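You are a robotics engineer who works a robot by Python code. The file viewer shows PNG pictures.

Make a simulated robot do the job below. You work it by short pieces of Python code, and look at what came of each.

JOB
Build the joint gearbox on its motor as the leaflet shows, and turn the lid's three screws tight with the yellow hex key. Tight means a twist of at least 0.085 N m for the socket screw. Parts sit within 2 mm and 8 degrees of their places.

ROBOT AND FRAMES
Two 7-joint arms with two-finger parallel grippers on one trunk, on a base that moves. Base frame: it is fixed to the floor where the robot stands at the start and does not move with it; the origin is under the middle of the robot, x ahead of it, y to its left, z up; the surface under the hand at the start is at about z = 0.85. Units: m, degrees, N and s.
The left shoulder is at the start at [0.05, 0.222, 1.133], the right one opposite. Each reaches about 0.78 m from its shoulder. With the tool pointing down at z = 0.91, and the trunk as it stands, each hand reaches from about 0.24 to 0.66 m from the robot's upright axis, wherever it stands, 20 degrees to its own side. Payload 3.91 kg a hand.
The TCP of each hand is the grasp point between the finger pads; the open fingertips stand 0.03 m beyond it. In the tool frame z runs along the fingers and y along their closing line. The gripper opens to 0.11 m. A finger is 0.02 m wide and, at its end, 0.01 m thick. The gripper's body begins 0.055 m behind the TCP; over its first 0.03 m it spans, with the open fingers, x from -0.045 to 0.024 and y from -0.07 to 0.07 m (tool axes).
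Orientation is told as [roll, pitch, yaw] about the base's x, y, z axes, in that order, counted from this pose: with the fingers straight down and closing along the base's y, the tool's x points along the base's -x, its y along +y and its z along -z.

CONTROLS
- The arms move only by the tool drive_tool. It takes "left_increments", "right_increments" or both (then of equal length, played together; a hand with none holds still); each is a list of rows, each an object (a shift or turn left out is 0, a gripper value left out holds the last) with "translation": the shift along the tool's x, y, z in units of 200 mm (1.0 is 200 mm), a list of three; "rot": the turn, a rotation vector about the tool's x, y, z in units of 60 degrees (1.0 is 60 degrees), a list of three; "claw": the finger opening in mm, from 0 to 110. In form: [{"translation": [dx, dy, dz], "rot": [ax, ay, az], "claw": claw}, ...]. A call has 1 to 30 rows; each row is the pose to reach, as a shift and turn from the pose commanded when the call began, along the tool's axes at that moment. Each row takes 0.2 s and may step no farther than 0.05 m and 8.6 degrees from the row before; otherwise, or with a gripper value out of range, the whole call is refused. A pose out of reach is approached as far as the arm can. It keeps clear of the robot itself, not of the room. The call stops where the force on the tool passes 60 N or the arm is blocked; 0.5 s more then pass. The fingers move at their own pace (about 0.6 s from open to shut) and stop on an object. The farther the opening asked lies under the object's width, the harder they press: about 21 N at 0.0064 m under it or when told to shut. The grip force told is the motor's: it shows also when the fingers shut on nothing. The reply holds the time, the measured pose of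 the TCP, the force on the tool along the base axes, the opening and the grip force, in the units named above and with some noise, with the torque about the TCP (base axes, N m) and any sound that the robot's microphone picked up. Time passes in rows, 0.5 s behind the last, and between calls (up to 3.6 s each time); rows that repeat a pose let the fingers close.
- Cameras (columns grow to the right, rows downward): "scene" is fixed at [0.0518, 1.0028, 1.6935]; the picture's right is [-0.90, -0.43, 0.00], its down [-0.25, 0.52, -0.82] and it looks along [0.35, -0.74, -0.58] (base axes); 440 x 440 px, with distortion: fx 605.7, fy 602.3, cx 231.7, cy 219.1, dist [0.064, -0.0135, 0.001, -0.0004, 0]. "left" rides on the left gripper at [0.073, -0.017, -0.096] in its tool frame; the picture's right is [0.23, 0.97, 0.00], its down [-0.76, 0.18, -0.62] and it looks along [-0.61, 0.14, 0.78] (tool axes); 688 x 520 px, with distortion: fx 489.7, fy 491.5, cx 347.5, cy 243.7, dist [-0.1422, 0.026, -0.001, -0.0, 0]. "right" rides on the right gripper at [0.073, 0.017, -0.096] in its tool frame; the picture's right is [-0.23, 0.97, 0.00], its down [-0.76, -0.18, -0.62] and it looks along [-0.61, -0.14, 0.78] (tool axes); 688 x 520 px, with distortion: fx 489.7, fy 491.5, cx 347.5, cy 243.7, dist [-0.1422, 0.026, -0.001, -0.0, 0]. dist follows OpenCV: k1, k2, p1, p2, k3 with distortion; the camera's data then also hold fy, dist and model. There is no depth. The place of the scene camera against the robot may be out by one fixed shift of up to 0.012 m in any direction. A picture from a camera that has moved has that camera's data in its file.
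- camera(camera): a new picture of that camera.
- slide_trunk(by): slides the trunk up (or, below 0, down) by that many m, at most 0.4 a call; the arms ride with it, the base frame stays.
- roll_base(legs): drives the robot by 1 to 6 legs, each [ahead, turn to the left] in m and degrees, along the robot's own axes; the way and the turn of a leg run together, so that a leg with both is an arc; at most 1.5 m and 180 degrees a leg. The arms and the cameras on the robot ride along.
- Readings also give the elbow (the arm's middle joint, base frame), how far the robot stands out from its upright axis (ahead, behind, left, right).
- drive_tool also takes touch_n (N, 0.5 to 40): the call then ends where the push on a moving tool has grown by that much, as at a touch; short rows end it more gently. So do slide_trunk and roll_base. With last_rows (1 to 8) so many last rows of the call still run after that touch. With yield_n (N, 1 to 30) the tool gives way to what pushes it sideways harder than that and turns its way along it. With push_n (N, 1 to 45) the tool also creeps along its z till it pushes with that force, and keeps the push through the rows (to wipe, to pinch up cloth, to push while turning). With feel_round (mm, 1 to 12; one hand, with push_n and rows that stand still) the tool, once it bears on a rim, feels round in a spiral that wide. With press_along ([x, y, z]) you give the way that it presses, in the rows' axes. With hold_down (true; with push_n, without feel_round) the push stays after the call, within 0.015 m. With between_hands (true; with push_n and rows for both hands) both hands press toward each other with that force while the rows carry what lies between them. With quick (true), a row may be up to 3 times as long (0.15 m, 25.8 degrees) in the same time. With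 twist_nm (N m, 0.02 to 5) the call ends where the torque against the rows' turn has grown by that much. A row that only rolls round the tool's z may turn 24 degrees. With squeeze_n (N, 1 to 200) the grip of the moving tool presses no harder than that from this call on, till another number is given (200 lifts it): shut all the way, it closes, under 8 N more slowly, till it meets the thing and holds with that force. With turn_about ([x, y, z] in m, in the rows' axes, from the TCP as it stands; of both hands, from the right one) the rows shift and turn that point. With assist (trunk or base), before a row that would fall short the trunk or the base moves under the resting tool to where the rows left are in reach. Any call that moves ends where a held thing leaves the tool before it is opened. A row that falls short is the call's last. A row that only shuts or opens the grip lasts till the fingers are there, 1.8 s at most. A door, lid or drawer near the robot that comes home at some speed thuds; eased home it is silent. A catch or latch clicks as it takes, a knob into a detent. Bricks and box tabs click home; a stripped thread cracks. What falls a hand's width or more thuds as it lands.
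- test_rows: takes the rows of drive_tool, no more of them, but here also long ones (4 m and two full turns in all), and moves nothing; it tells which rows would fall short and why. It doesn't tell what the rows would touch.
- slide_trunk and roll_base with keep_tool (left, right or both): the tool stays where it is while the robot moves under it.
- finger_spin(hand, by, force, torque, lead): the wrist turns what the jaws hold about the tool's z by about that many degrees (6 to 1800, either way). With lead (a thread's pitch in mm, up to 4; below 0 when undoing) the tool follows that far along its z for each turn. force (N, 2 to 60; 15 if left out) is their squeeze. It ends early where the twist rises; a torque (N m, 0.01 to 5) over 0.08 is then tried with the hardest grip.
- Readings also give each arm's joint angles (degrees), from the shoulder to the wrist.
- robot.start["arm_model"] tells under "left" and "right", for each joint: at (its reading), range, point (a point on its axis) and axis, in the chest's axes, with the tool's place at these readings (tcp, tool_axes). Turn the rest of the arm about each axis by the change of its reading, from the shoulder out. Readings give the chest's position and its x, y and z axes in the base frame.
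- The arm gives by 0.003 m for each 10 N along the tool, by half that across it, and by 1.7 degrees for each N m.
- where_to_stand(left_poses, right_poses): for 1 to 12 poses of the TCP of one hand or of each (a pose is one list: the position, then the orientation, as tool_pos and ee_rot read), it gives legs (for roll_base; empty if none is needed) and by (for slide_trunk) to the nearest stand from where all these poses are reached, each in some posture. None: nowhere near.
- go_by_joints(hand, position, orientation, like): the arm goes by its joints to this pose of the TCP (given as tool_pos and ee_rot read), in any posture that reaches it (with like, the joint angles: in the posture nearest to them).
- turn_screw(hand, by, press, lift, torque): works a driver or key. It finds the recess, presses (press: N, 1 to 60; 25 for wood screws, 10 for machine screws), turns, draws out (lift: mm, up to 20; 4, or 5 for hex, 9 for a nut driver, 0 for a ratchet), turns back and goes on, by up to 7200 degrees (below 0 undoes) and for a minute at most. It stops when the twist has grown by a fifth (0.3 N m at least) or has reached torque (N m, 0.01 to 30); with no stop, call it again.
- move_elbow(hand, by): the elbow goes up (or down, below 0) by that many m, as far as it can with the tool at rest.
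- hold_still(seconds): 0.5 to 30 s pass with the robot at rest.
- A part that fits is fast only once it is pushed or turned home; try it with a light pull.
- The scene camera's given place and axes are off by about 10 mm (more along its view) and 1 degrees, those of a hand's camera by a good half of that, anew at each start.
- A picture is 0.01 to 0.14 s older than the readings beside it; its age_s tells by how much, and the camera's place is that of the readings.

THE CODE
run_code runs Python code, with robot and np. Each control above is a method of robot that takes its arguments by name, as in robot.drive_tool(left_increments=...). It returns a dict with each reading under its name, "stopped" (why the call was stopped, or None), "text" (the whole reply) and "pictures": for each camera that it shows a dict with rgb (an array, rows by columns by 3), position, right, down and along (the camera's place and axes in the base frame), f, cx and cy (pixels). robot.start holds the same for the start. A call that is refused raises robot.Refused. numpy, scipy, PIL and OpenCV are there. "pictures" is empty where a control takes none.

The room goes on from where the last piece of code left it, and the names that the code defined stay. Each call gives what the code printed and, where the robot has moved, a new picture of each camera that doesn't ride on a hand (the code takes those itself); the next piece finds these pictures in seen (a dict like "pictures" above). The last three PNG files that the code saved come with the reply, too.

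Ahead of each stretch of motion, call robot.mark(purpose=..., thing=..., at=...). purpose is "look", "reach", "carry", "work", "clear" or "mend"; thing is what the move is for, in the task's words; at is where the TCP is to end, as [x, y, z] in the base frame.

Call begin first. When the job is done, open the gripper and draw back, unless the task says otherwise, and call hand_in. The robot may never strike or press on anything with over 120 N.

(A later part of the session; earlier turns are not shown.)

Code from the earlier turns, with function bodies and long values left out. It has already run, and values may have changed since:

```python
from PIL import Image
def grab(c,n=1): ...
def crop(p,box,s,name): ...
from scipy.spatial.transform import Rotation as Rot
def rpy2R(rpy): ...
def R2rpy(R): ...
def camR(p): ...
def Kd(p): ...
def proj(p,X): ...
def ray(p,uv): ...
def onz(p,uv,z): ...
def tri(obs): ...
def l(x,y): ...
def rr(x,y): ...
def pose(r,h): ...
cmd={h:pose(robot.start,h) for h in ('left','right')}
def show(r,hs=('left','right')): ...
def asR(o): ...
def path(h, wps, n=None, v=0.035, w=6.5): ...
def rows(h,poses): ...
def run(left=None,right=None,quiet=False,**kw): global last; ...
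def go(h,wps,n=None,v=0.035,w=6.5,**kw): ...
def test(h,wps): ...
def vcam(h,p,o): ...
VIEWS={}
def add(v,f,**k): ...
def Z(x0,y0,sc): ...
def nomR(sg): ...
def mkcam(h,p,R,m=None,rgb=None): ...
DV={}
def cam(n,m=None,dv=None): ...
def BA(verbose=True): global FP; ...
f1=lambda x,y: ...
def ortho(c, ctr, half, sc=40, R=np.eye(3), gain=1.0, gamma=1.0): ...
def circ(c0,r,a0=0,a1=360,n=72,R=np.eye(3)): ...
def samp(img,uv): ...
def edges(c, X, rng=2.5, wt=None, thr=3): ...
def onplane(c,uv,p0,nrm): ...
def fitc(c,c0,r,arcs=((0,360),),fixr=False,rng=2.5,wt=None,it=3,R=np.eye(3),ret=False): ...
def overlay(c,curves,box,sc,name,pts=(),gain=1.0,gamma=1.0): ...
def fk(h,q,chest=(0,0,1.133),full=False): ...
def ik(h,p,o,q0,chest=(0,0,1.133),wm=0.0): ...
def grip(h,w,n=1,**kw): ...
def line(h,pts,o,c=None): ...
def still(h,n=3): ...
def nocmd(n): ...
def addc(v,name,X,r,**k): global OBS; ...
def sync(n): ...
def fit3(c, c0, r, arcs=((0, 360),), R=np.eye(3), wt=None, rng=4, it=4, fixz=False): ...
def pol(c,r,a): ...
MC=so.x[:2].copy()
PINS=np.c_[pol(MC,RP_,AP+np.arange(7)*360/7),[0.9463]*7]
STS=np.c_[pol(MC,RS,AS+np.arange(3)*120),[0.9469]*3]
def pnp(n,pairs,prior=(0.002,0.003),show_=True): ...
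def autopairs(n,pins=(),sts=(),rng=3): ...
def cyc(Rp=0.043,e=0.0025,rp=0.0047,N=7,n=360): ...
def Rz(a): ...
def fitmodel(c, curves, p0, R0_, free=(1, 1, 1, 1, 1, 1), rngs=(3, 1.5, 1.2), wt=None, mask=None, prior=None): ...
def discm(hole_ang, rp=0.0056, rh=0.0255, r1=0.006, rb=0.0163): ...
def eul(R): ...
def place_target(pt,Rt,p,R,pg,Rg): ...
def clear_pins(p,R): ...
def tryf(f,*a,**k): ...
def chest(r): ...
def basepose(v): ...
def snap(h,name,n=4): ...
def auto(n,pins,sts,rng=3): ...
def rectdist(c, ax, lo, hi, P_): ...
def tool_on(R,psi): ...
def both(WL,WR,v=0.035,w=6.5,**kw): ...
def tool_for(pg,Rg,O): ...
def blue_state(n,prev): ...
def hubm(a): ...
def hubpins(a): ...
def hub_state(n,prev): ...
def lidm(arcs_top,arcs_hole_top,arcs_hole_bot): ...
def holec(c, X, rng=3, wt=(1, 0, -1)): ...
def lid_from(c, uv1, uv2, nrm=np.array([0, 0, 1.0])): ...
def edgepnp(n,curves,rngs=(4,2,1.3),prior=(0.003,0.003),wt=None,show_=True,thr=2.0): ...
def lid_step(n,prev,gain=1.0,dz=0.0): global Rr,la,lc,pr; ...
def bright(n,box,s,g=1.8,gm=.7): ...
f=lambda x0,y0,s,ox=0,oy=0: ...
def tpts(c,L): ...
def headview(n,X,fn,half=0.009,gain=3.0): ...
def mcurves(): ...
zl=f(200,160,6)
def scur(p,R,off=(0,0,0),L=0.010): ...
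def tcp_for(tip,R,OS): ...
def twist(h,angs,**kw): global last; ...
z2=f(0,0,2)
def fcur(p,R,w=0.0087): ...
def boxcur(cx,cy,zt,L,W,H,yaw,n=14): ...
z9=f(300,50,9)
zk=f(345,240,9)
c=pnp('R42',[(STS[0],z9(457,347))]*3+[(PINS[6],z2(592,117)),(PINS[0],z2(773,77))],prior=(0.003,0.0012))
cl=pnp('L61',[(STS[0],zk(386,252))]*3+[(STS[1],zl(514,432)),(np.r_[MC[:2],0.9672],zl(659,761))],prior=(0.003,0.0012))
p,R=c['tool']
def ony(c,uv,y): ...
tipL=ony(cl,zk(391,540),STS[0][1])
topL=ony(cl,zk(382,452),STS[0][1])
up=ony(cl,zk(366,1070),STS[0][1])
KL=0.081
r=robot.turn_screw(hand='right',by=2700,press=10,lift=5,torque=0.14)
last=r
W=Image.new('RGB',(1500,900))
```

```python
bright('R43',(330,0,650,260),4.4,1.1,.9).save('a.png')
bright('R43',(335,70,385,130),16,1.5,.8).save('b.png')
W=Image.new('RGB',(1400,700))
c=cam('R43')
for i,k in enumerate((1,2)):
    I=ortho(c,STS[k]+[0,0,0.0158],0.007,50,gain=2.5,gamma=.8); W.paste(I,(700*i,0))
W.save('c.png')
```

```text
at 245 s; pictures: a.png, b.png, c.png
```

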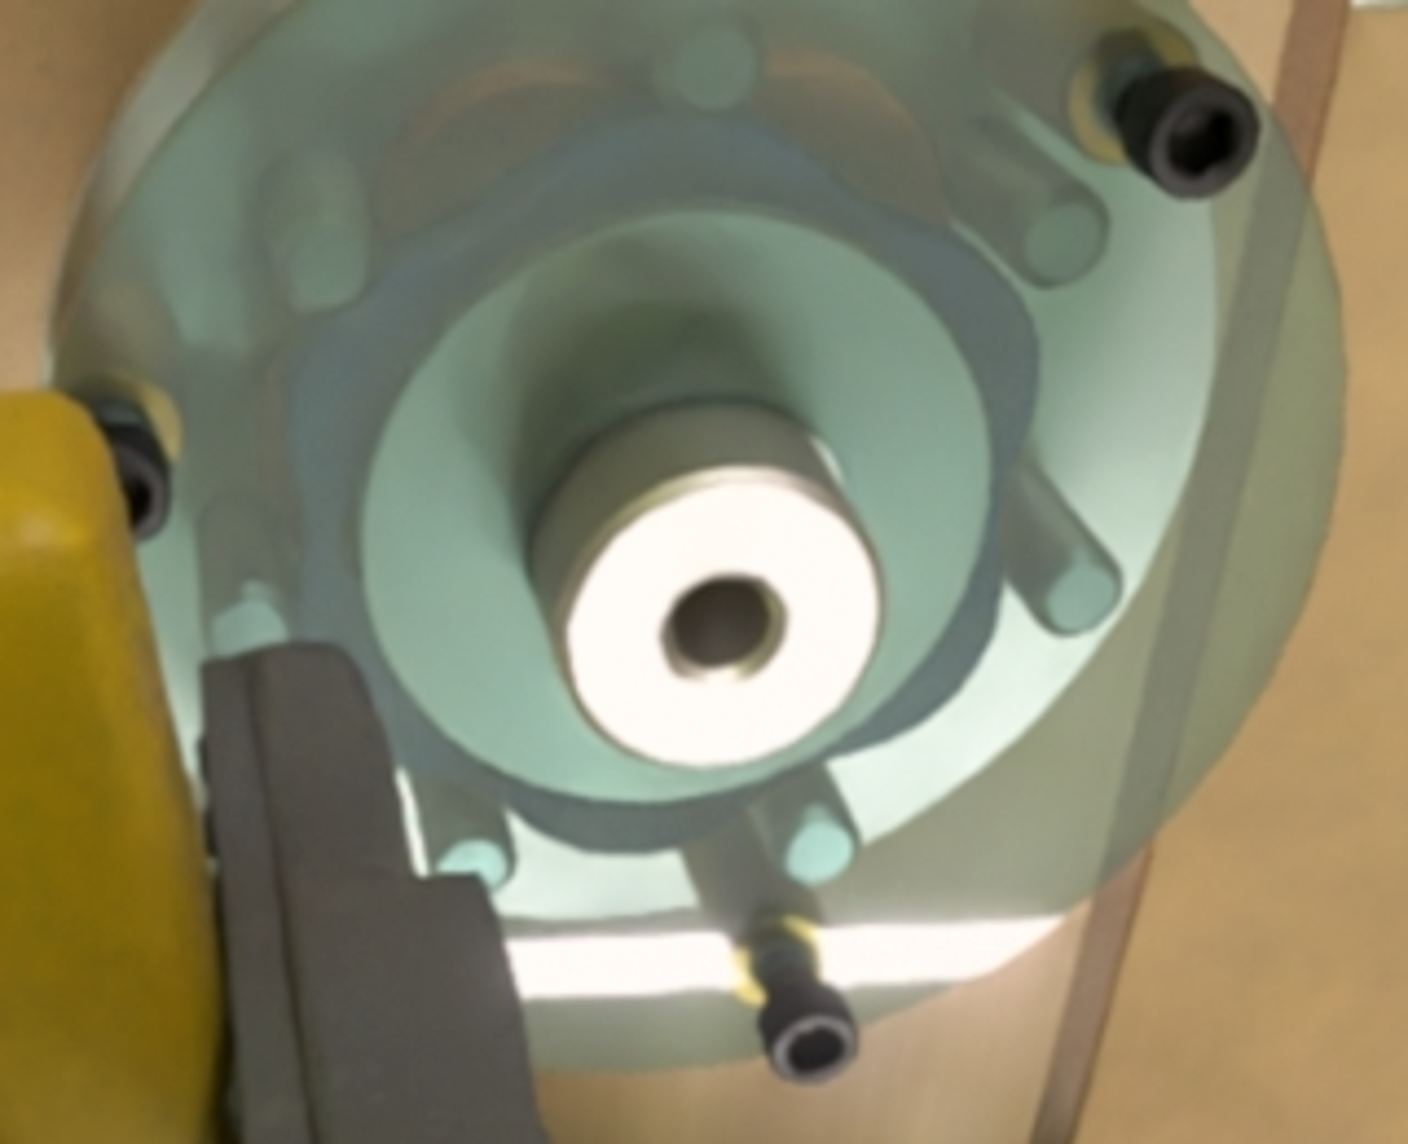

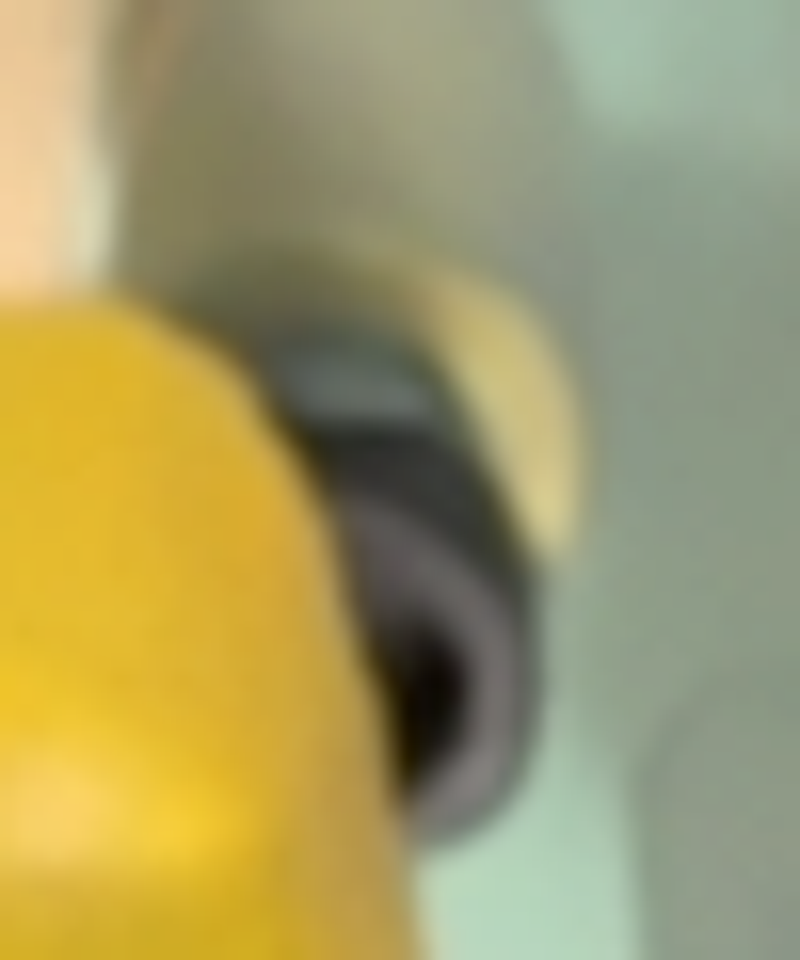

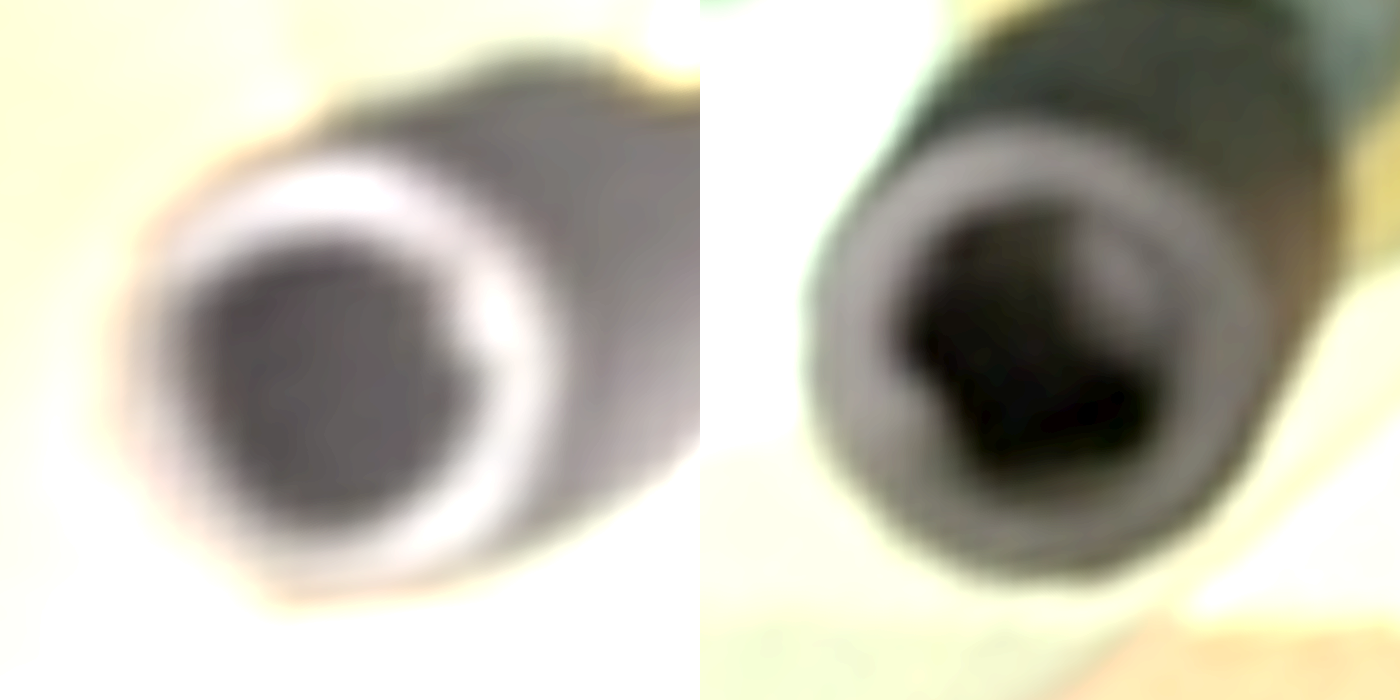

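```python
za=f(330,0,4.4); zb=f(335,70,16)
c=pnp('R43',[(PINS[5],za(712,67)),(PINS[4],za(1063,240)),(PINS[3],za(1080,597)),(PINS[2],za(819,849)),(PINS[1],za(472,868)),(PINS[6],za(325,268)),(np.r_[MC[:2],0.9672],za(724,627)),(STS[0],zb(365,455))],prior=(0.003,0.002))
p,R=c['tool']; print('tip-C',(p+R[:,2]*KL-STS[0])*1e3)
print('B head',(onz(c,za(1196,140),0.9626)-STS[2])*1e3,'A head',(onz(c,za(808,1046),0.9626)-STS[1])*1e3)
DV['L62']=DV['L61']+np.r_[VIEWS['L61']['bp'][0]-VIEWS['L62']['bp'][0],0,0,0]; cl=cam('L62')
print('left: tip',(ony(cl,zk(393,523),0.0918)-STS[0])*1e3,'top',(ony(cl,zk(384,440),STS[0][1])-STS[0])*1e3)
overlay(c,[circ(STS[0],0.006,n=30),circ(STS[0]+[0,0,0.0149],0.005,n=30),circ(p+R[:,2]*KL,0.0028,n=20)],(335,70,385,130),16,'b.png',gain=1.5,gamma=.8)
```

```text
R43 pnp [0.5714 0.0919 1.0476] [-1.5   0.38 97.39] res [ 0.1  0.1 -0.2  0.1  0.1  0.3 -0.2  0.8  0.3 -0.2  0.7 -0.1 -0.1 -1.  -1.2 -0.1] rd-true [-0.3  0.2  0.8]
tip-C [ 1.4523 -2.0033 19.7435]
B head [ 0.5904 -0.1036 15.7   ] A head [ 0.7078 -0.4995 15.7   ]
left: tip [ 1.5613 -1.8352 20.7592] top [ 0.3559  0.     14.7379]
at 245 s; pictures: b.png
```

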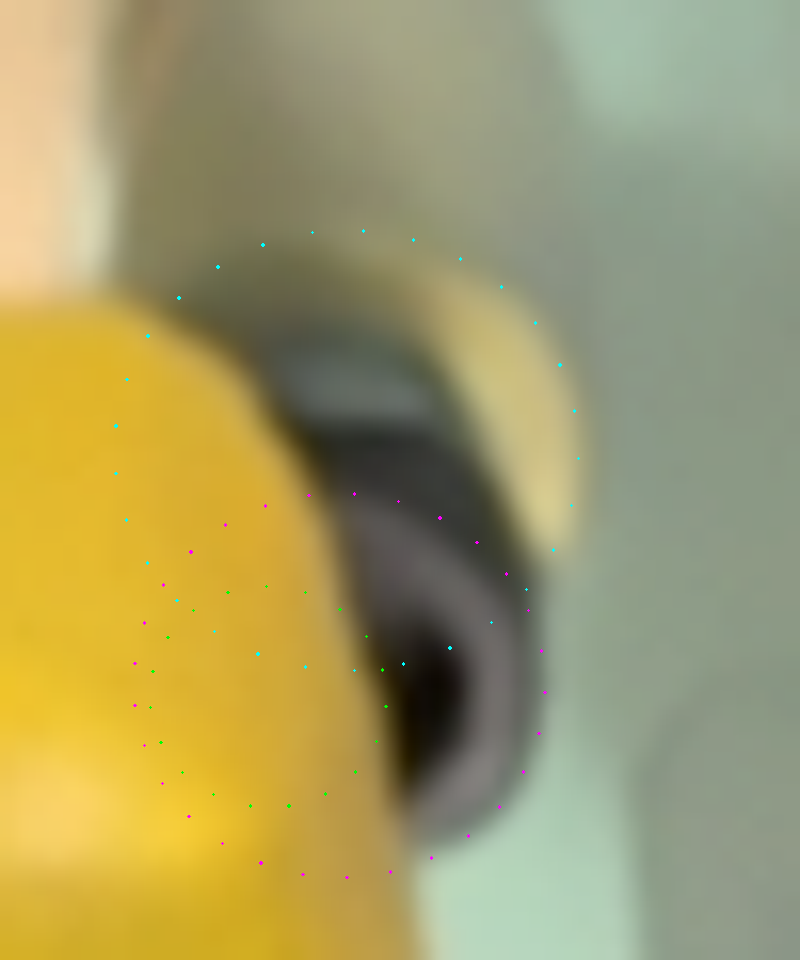

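```python
def shaftw(n,X0,X1,half=8):
    c=cam(n); out=[]
    for X in np.linspace(X0,X1,25):
        u=proj(c,X)[0]; d=np.arange(-half,half+.01,0.25); S=samp(c['rgb'],np.c_[u[0]+d,np.full(len(d),u[1])])[...,1].astype(float)
        bg=np.interp(d,[-half+.75,half-.75],[S[:6].mean(),S[-6:].mean()]); fg=S[np.abs(d-d[np.argmin(np.convolve(S,np.ones(17),'same')+1e4*(np.abs(d)>4))])<1.5].mean()
        a=np.clip((bg-S)/(bg-fg),0,1); w=a.sum()*0.25; cen=(a*d).sum()/a.sum()
        e=proj(c,X+[0.001,0,0])[0]-u; v=X-c['position']; az=np.degrees(np.arctan2(v[1],v[0])); nrm=np.array([-v[1],v[0],0])/np.hypot(v[0],v[1])
        s=abs((proj(c,X+nrm*0.001)[0]-u)[0]); out.append((w/s,cen/s))
    out=np.array(out); return out[:,0].mean().round(2),out[:,0].std().round(2),out[:,1].mean().round(2),round(az+90,1)
print(shaftw('L61',np.array([0.5733,0.0933,0.972]),np.array([0.5729,0.0933,0.998])))
print(shaftw('L62',np.array([0.5736,0.0916,0.971]),np.array([0.5729,0.0917,0.998])))
print(shaftw('L44',np.array([0.6225,0.040,0.908]),np.array([0.6225,0.040,0.918])))
print(shaftw('R21',np.array([0.6225,0.0402,0.913]),np.array([0.6225,0.0402,0.921]),9))
W=Image.new('RGB',(1500,1000))
W.paste(bright('R21',(378,285,412,340),18,3,.7),(0,0)); W.paste(bright('L62',(375,290,402,345),18,2,.7),(620,0)); W.save('a.png')
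```

```text
(np.float64(5.34), np.float64(0.17), np.float64(-0.03), np.float64(9.0))
(np.float64(5.42), np.float64(0.17), np.float64(0.14), np.float64(8.9))
(np.float64(5.11), np.float64(0.08), np.float64(-0.26), np.float64(14.9))
(np.float64(4.87), np.float64(0.14), np.float64(0.0), np.float64(70.6))
at 245 s; pictures: a.png
```

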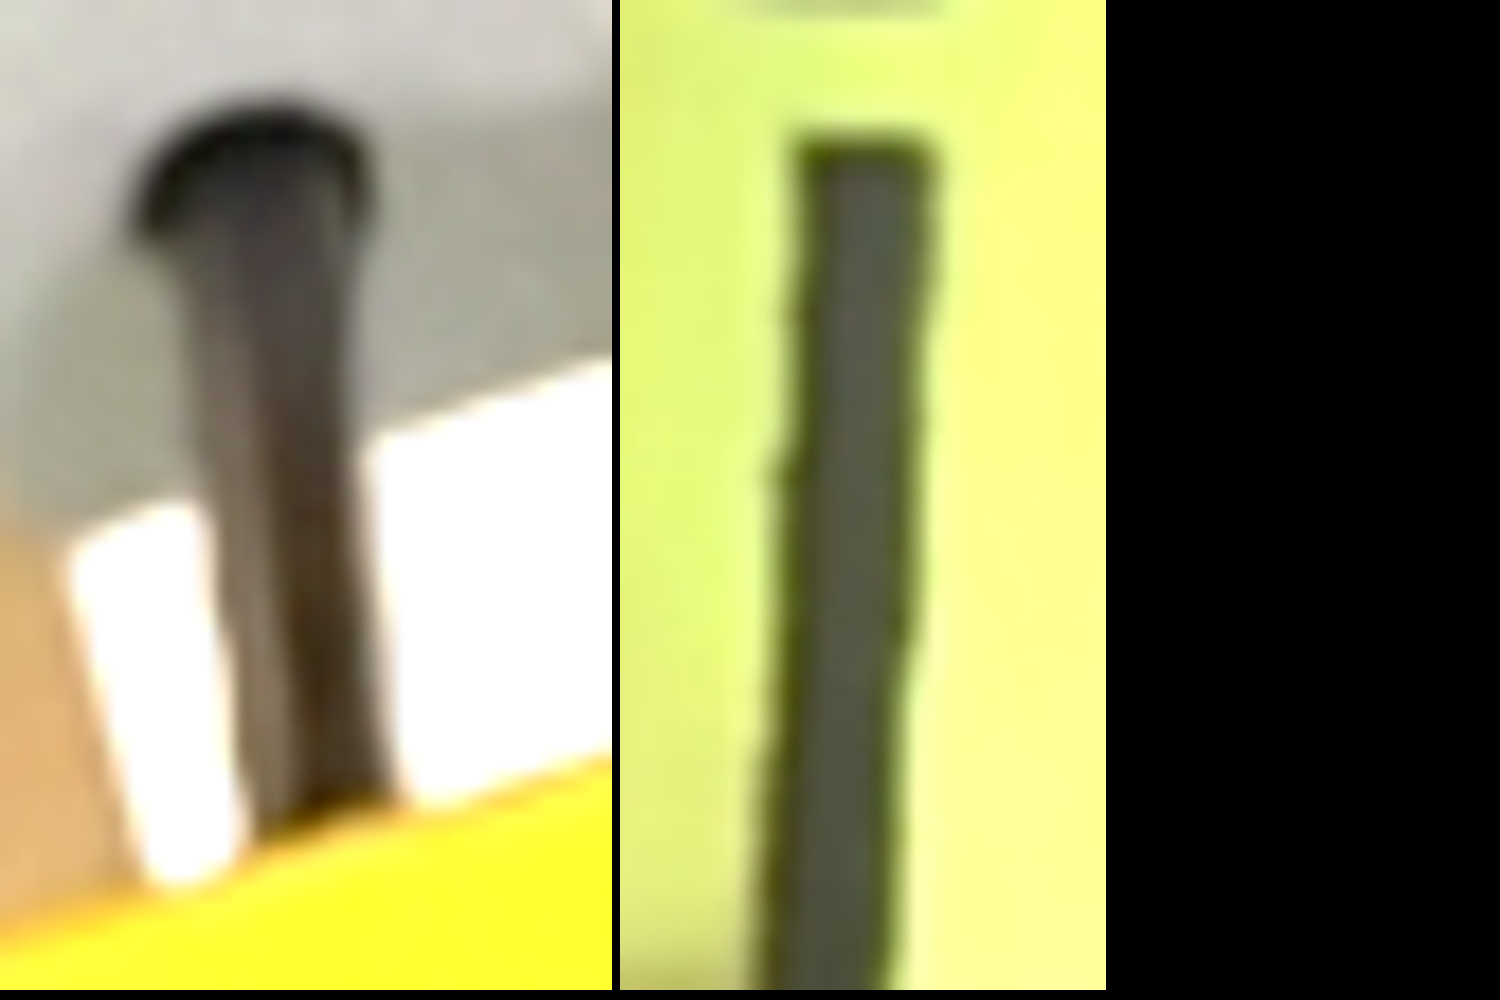

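```python
def rawrows(h,L):
    # L: list of (pos, R) absolute; exact increments from cmd
    return rows(h,[(p_,R_,None) for p_,R_ in L])
sync('R43'); p,R=cmd['right']
HC=STS[0]+[0.0002,0,0.0148]
yaw0=97.4; hover=HC+[0,0,0.004+KL]
def rollrows(p,y0,dy,step=23.):
    n=int(np.ceil(abs(dy)/step))+1
    t=np.arange(1,n+1)/n; a=1.0/n
    e=np.where(t<a,t*t/(2*a),np.where(t>1-a,(1-a)-(1-t)**2/(2*a),t-a/2))/(1-a)
    return [(np.array(p,float),rpy2R([0,0,y0+dy*x]),None) for x in e]
L=[(hover,rpy2R([0,0,yaw0]),None)]+rollrows(hover,yaw0,300)
print([round(R2rpy(a_[1])[2],1) for a_ in L])
t=robot.test_rows(right_increments=rows('right',L)); print(t['text'])
```

```text
sync [ 0.2764 -0.2066 -0.7859] [0.5714 0.0919 1.0476] [-1.4974  0.3807 97.3879]
[np.float64(97.4), np.float64(108.1), np.float64(129.5), np.float64(151.0), np.float64(172.4), np.float64(-166.2), np.float64(-144.7), np.float64(-123.3), np.float64(-101.9), np.float64(-80.5), np.float64(-59.0), np.float64(-37.6), np.float64(-16.2), np.float64(5.3), np.float64(26.7), np.float64(37.4)]
right hand would fall short: row 10, 11, 12, 13, 14, 15, 16 (row 10: the arm would meet the robot's body; short by 0.001 m and 134.0 degrees; another posture of the arm reaches the last pose; with assist the robot looks for a place from which the rows are in reach)
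at 245 s; pictures: scene
```

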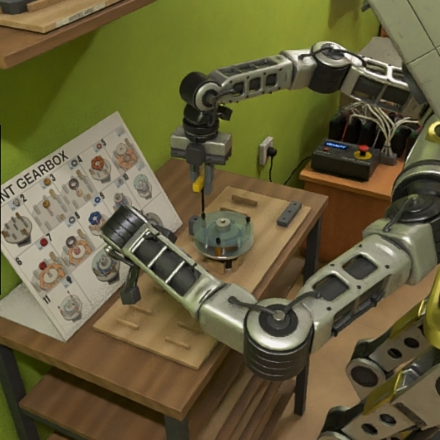

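```python
def rows(h,poses):
    p0,Rz_=cmd[h]; out=[]; pv=np.zeros(3)
    for p,R,c in poses:
        v=Rot.from_matrix(Rz_.T@R).as_rotvec(); n=np.linalg.norm(v)
        if n>1e-6:
            v2=v*(1-2*np.pi/n)
            if np.linalg.norm(v2-pv)<np.linalg.norm(v-pv): v=v2
        pv=v
        out.append(dict(translation=[float(x) for x in Rz_.T@(p-p0)/0.2],rot=[float(x) for x in v/np.radians(60)],**({} if c is None else {'claw':float(c)})))
    return out
rr=rows('right',L); print(np.array([a_['rot'] for a_ in rr]).round(3))
t=robot.test_rows(right_increments=rr); print(t['text'])
```

```text
[[-0.025 -0.006 -0.   ]
 [-0.024 -0.009 -0.179]
 [-0.023 -0.013 -0.536]
 [-0.02  -0.018 -0.893]
 [-0.017 -0.022 -1.25 ]
 [-0.013 -0.026 -1.607]
 [-0.009 -0.03  -1.964]
 [-0.004 -0.033 -2.321]
 [ 0.003 -0.037 -2.678]
 [ 0.011 -0.039 -3.036]
 [ 0.021 -0.042 -3.393]
 [ 0.033 -0.044 -3.75 ]
 [ 0.049 -0.045 -4.107]
 [ 0.071 -0.044 -4.463]
 [ 0.105 -0.04  -4.82 ]
 [ 0.13  -0.037 -4.998]]
every row is in reach
at 245 s; pictures: scene
```

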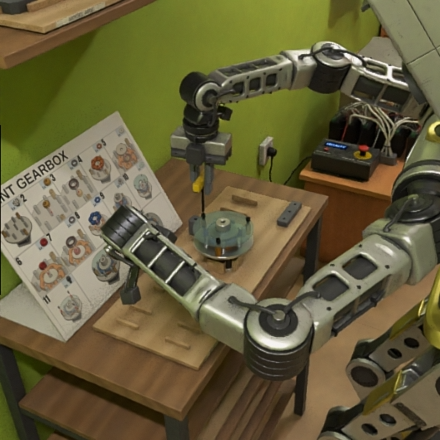

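```python
try: r=run(right=L)
except robot.Refused as e:
    print('refused',e); r=run(right=L[:1]); r=run(right=L[1:])
snap('right','R44'); snap('left','L63')
bright('R44',(0,0,688,420),2,1.3,.8).save('a.png')
bright('L63',(368,255,408,315),15,1.4,.8).save('b.png')
bright('R44',(330,65,380,125),16,1.8,.8).save('c.png')
```

```text
t 249.1 stopped: None
  right [0.5733, 0.0932, 1.0474] [-0.3, -0.3, 37.8] F [0.5, 0.5, 0.2] T [-0.02, 0.0, 0.02] w 0.0154 g 21.3 q [100.2, -11.7, -85.3, 47.2, -84.7, 98.6, -158.1]
R44 pose [0.5726 0.0942 1.0474] [-0.23 -0.21 37.82] minus cmd [0.3 0.6 0.7] chest z 1.1405
L63 pose [0.5243 0.3067 0.9939] [  5.01 -34.77 -98.79] minus cmd [-0.7 -0.3 -0.1] chest z 1.1405
at 249 s; pictures: scene, a.png, b.png, c.png
```

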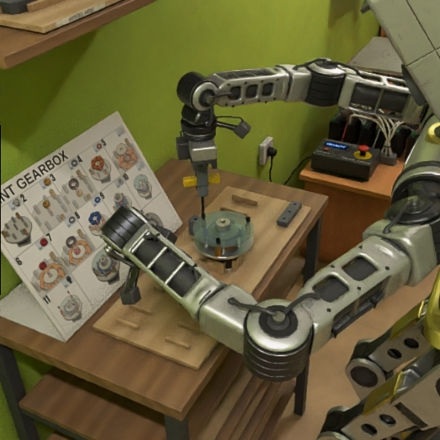

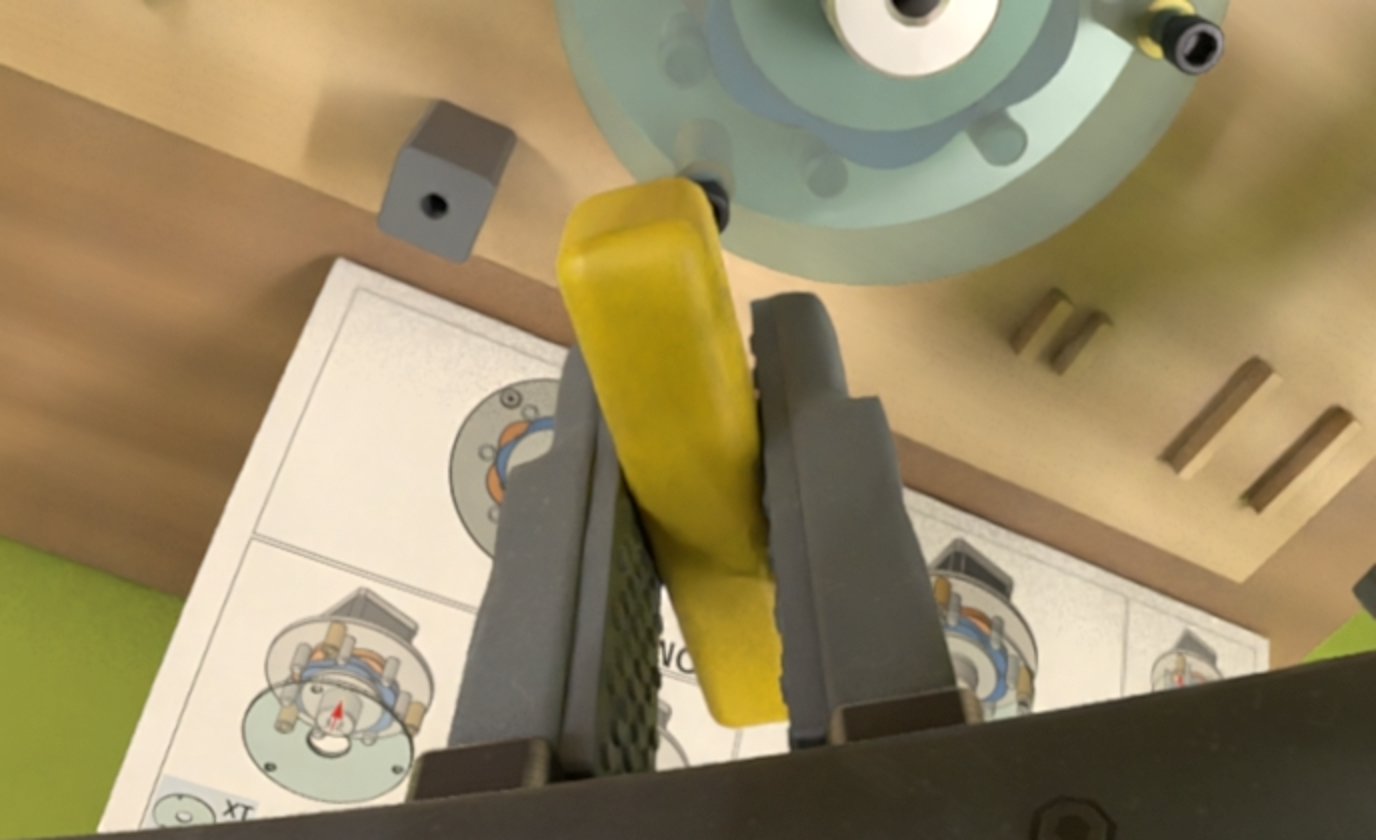

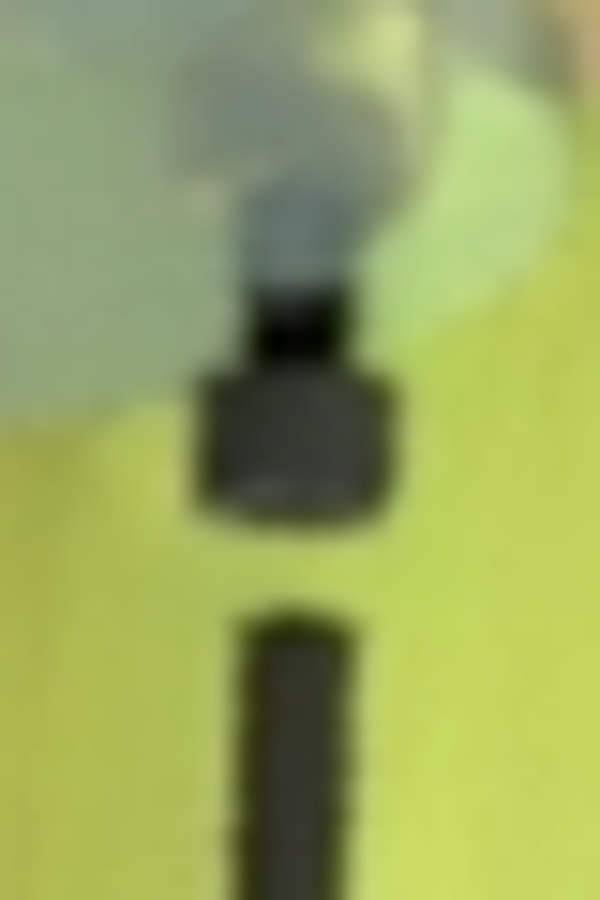

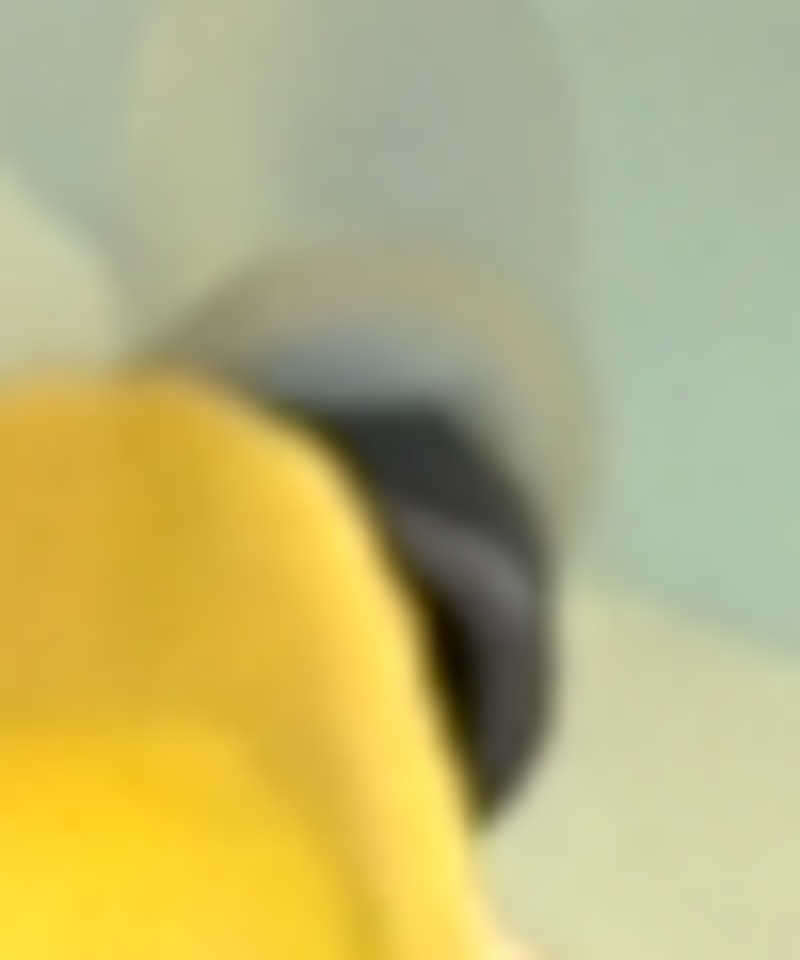

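```python
zb=f(330,65,16)
c=pnp('R44',[(STS[0],zb(375,452))]*2+[(PINS[6],z2(684,62)),(PINS[0],z2(826,178)),(PINS[1],z2(1002,141)),(STS[1]+[0.0003,0,0.0157],z2(1198,46))],prior=(0.003,0.0015))
p,R=c['tool']; print('tip-C',(p+R[:,2]*KL-STS[0])*1e3)
X=p+R[:,2]*(p[2]-HC[2])
overlay(c,[circ(STS[0],0.006,n=30),circ(X,0.005,n=40),circ(X-[0,0,0.006],0.005,n=40)],(330,65,380,125),16,'b.png',gain=1.8,gamma=.8)
print('holder hole',onz(c,z2(434,205),0.9005))
```

```text
R44 pnp [0.5727 0.0935 1.0481] [-0.19 -0.2  37.39] res [-0.5 -1.7 -0.5 -1.7  0.1  0.3  0.2 -0.1  2.   0.7 -0.1  0.3] rd-true [ 0.6 -0.3 -0.7]
tip-C [ 0.968  -0.196  20.1903]
holder hole [0.6223 0.0391 0.9005]
at 249 s; pictures: b.png
```

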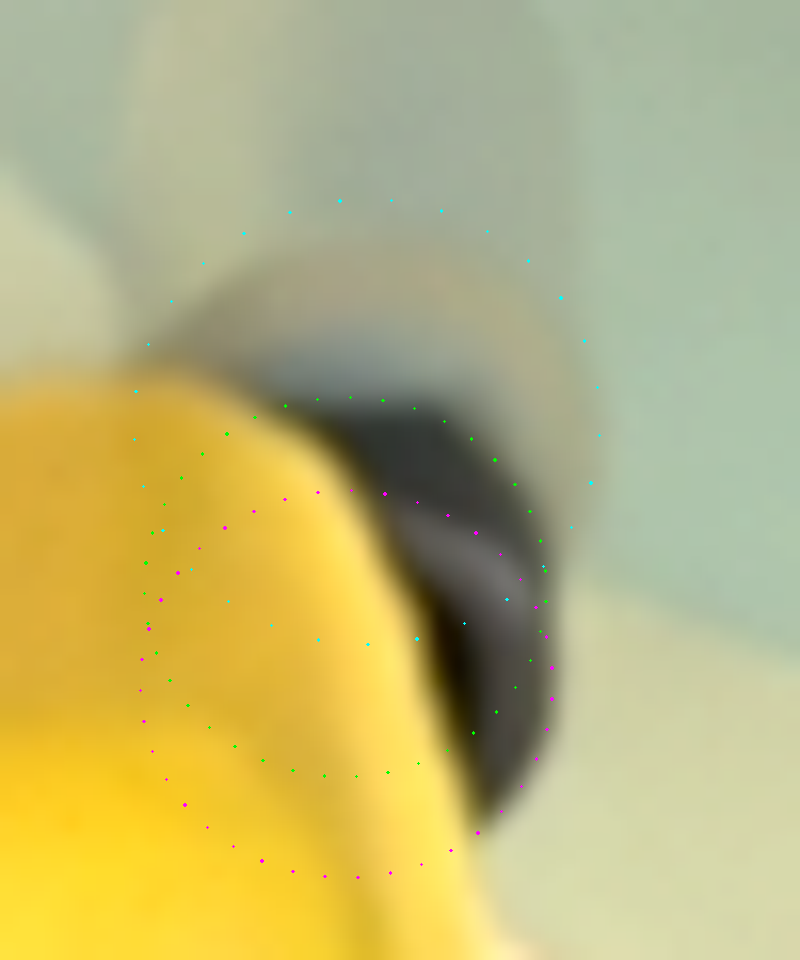

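```python
p0,R0_=cmd['right']; p0=p0+[-0.0002,0,0]
r=run(right=[(p0-[0,0,d],R0_,None) for d in (0.002,0.004,0.006,0.008,0.010,0.012)],touch_n=5)
snap('right','R45'); snap('left','L64')
bright('L64',(368,255,408,315),15,1.4,.8).save('b.png')
bright('R45',(330,65,380,125),16,1.8,.8).save('c.png')
```

```text
t 250.6 stopped: stopped in row 5 (right hand): the force on the tool changed by as much as was asked; the commanded pose now lies on the row's line, as far along as the tool got
  right [0.5716, 0.0937, 1.0414] [-0.2, -0.2, 37.5] F [0.0, 0.9, 0.5] T [0.04, -0.01, -0.02] w 0.0154 g 21.2 q [99.6, -11.3, -85.5, 48.1, -84.9, 98.0, -157.4]
R45 pose [0.5712 0.0944 1.0415] [-0.17 -0.18 37.6 ] minus cmd [-0.4  0.7  0.1] chest z 1.1394
L64 pose [0.5242 0.3067 0.9935] [  5.   -34.77 -98.78] minus cmd [-0.8 -0.3 -0.5] chest z 1.1394
at 251 s; pictures: scene, b.png, c.png
```

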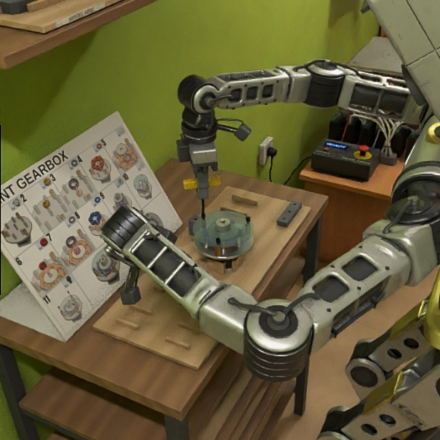

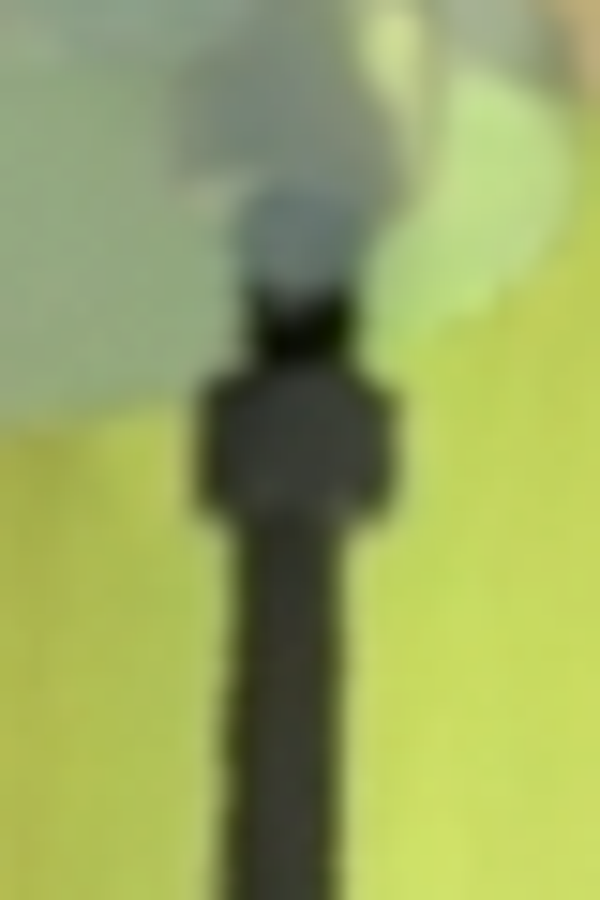

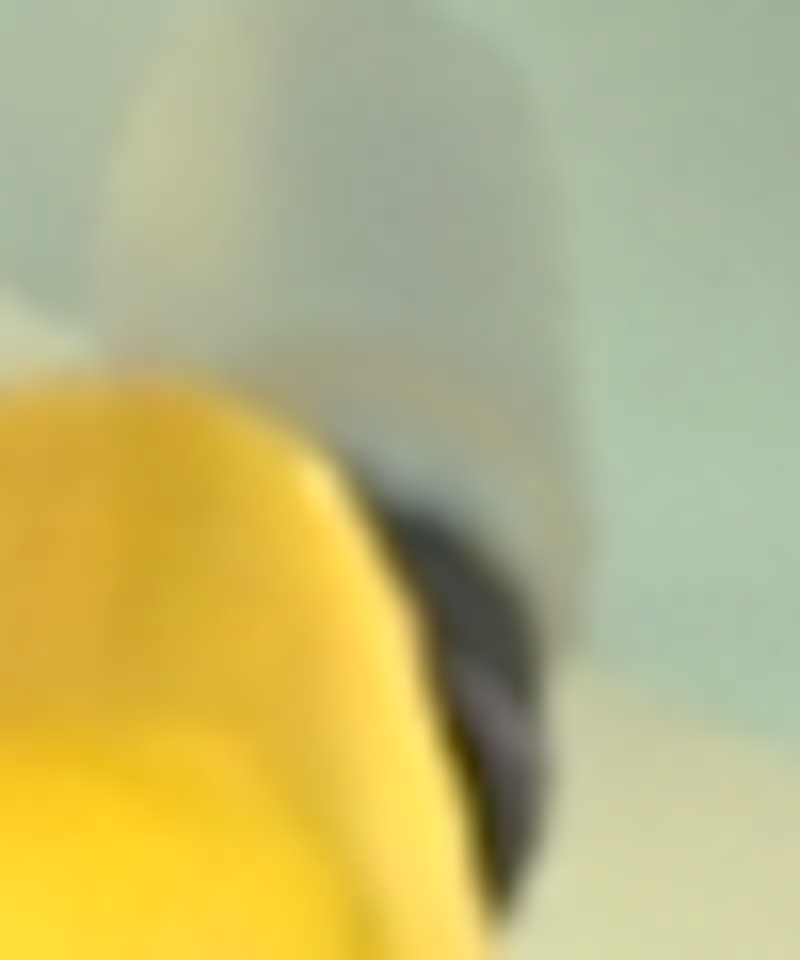

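```python
def ang_seq(dy,step=23.):
    n=int(np.ceil(abs(dy)/step))+1
    t=np.arange(1,n+1)/n; a=1.0/n
    return list(dy*np.where(t<a,t*t/(2*a),np.where(t>1-a,(1-a)-(1-t)**2/(2*a),t-a/2))/(1-a))
angs=[0,4,12]+[12+x for x in ang_seq(288)]
r=twist('right',angs,push_n=8,twist_nm=0.12)
snap('right','R46'); snap('left','L65')
bright('L65',(368,255,408,315),15,1.4,.8).save('b.png')
bright('R46',(330,65,380,125),16,1.8,.8).save('c.png')
```

```text
t 254.7 stopped: None
  right [0.5716, 0.0937, 1.0411] [0.1, -0.3, 97.9] F [-1.7, 0.3, 7.7] T [0.03, 0.09, 0.0] w 0.0154 g 20.8 q [103.5, -11.5, -94.0, 47.3, -75.5, 94.0, 140.9]
['stands out: [0.553, 0.293, 0.555, 0.293]', 'chest position: [0.0771, -0.0006, 1.1396]', 'chest axes: [[1.0, 0.0014, 0.0007], [-0.0014, 1.0, -0.0001], [-0.0007, 0.0001, 1.0]]']
R46 pose [0.5713 0.0938 1.0413] [ 0.09 -0.24 97.98] minus cmd [-0.3  0.1  0.2] chest z 1.1398
L65 pose [0.5239 0.3067 0.9939] [  5.06 -34.73 -98.8 ] minus cmd [-1.1 -0.3 -0.1] chest z 1.1398
at 255 s; pictures: scene, b.png, c.png
```

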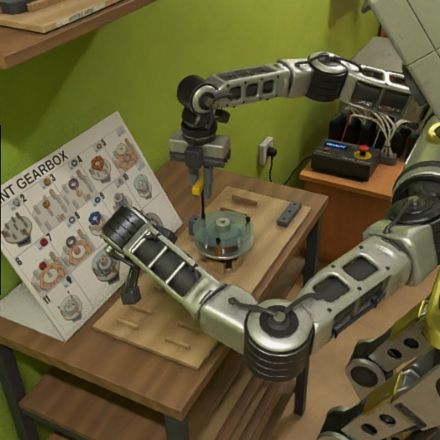

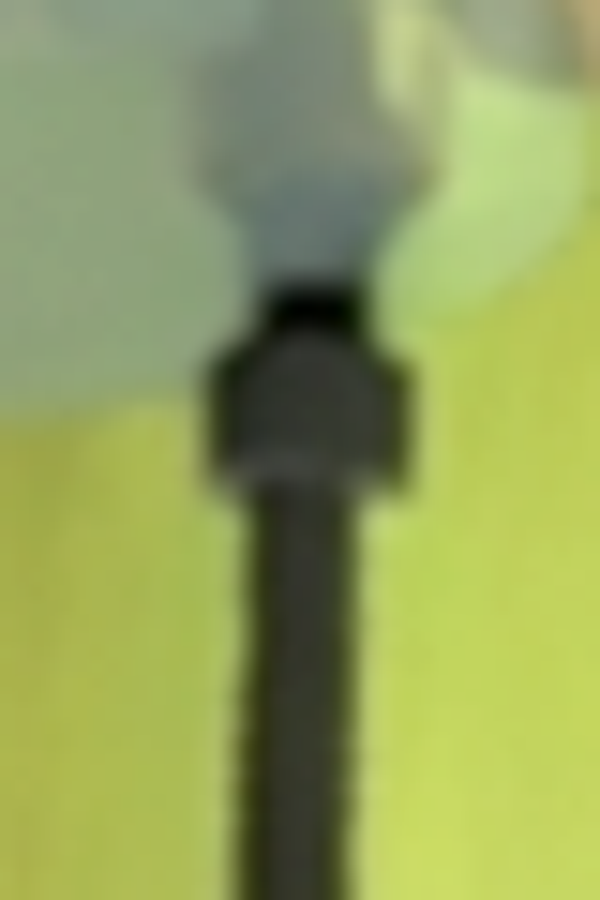

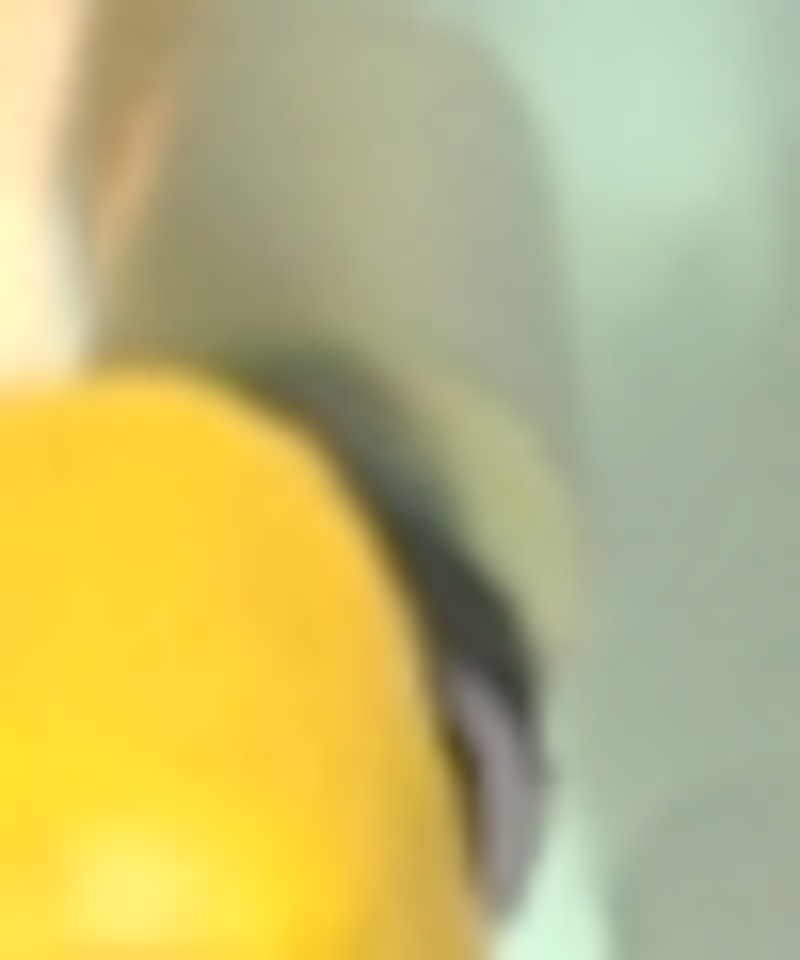

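```python
def back(lift=0.008,dy=300,dxy=(0,0)):
    global last
    R_=cmd['right'][1]; tr=R_.T@np.r_[dxy,0]+[0,0,-lift]
    tr=[float(x) for x in tr/0.2]
    L=[{'translation':[0,0,tr[2]*0.55]},{'translation':tr}]+[{'translation':tr,'rot':[0,0,-a/60.]} for a in ang_seq(dy)]
    r=robot.drive_tool(right_increments=L); last=r; cmd['right']=pose(r,'right'); show(r,['right']); return r
r=back()
snap('right','R47'); snap('left','L66')
def look(nr,nl,lbox,ztop,fn='a.png'):
    c=cam(nr); p,R=c['tool']; X=p+R[:,2]*(p[2]-ztop)
    overlay(c,[circ(X,0.005,n=40),circ(X-[0,0,0.006],0.005,n=40)],(330,65,380,125),15,fn,gain=1.8,gamma=.8)
    W=Image.new('RGB',(1400,900)); W.paste(Image.open(fn),(0,0)); W.paste(bright(nl,lbox,15,1.4,.8),(780,0)); W.save(fn)
BOXC=(368,255,408,315)
look('R47','L66',BOXC,0.9606)
```

```text
t 258.6 stopped: None
  right [0.5713, 0.0927, 1.045] [0.0, 0.0, 37.8] F [1.3, -0.5, -0.8] T [0.01, -0.01, 0.01] w 0.0154 g 20.9 q [99.8, -11.4, -85.1, 47.3, -84.9, 98.7, -158.1]
R47 pose [0.5719 0.093  1.0451] [ 0.05 -0.04 37.76] minus cmd [0.6 0.3 0.1] chest z 1.14
L66 pose [0.5243 0.3067 0.9937] [  5.01 -34.74 -98.79] minus cmd [-0.7 -0.3 -0.3] chest z 1.14
at 259 s; pictures: scene, a.png
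```

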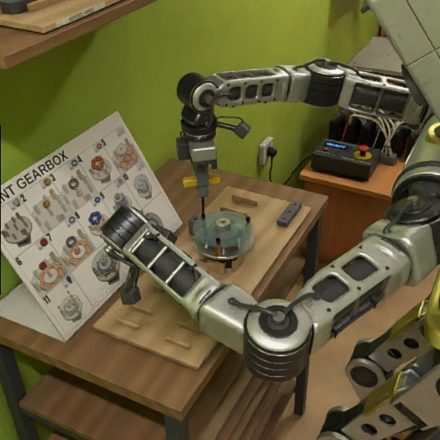

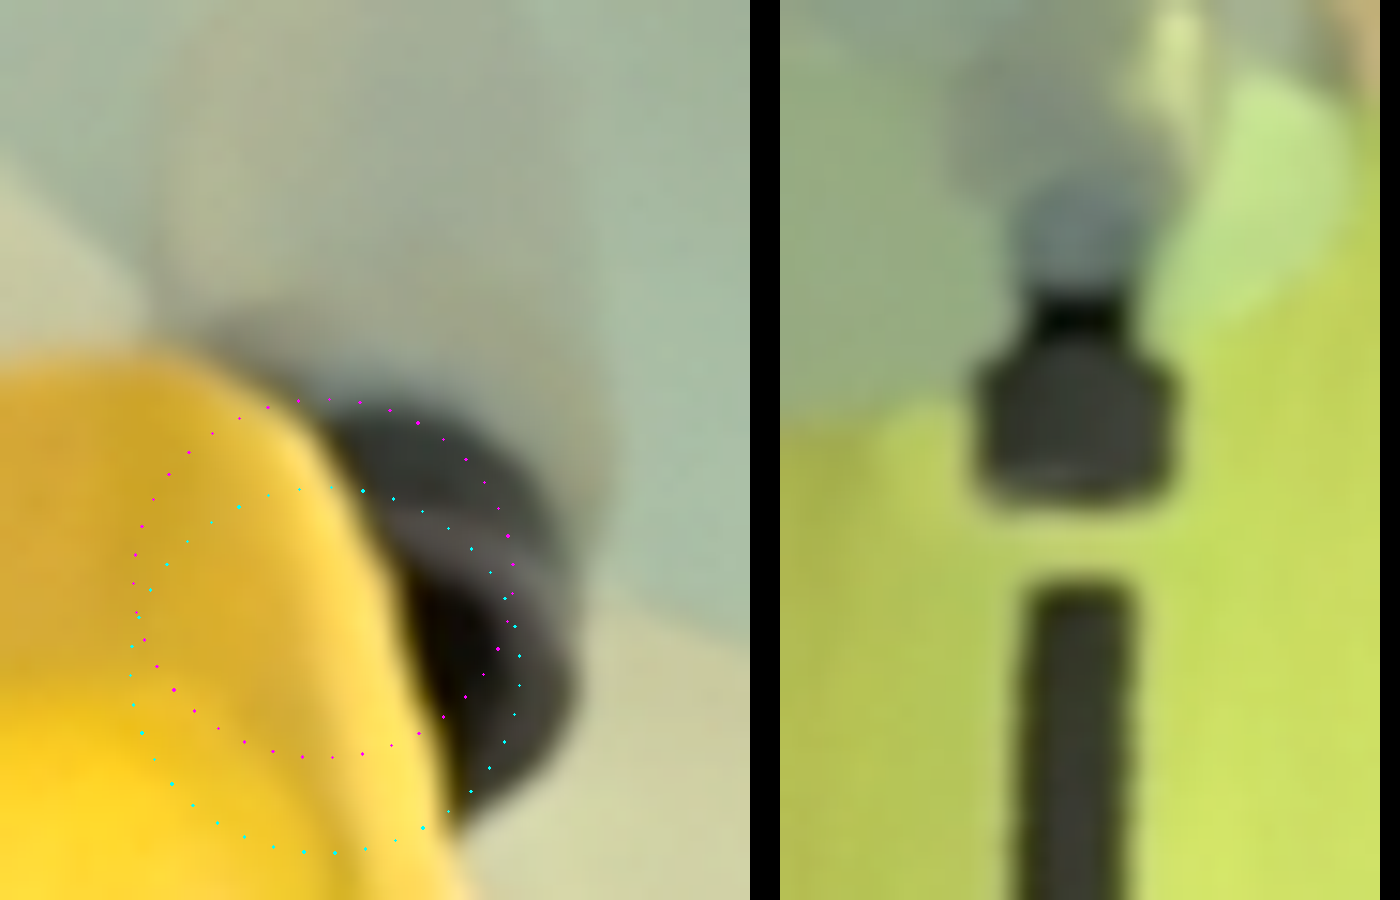

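```python
W=Image.new('RGB',(1440,1200))
for i,n in enumerate(('L63','L64','L65','L66')): W.paste(bright(n,(365,255,405,385),9,1.4,.8),(360*i,0))
W.save('a.png')
for n in ('R44','R45','R46','R47'):
    v=VIEWS[n]; pf,Rf=fk('right',v['q'],v['ch']); print(n,pf,v['rd'][0],v['bp'][0])
```

```text
R44 [0.5726 0.0939 1.0483] [0.5733 0.0932 1.0474] [0.5726 0.0942 1.0474]
R45 [0.5721 0.0939 1.0419] [0.5716 0.0937 1.0414] [0.5712 0.0944 1.0415]
R46 [0.573  0.0937 1.041 ] [0.5716 0.0937 1.0411] [0.5713 0.0938 1.0413]
R47 [0.5733 0.0919 1.0457] [0.5713 0.0927 1.045 ] [0.5719 0.093  1.0451]
at 259 s; pictures: a.png
```

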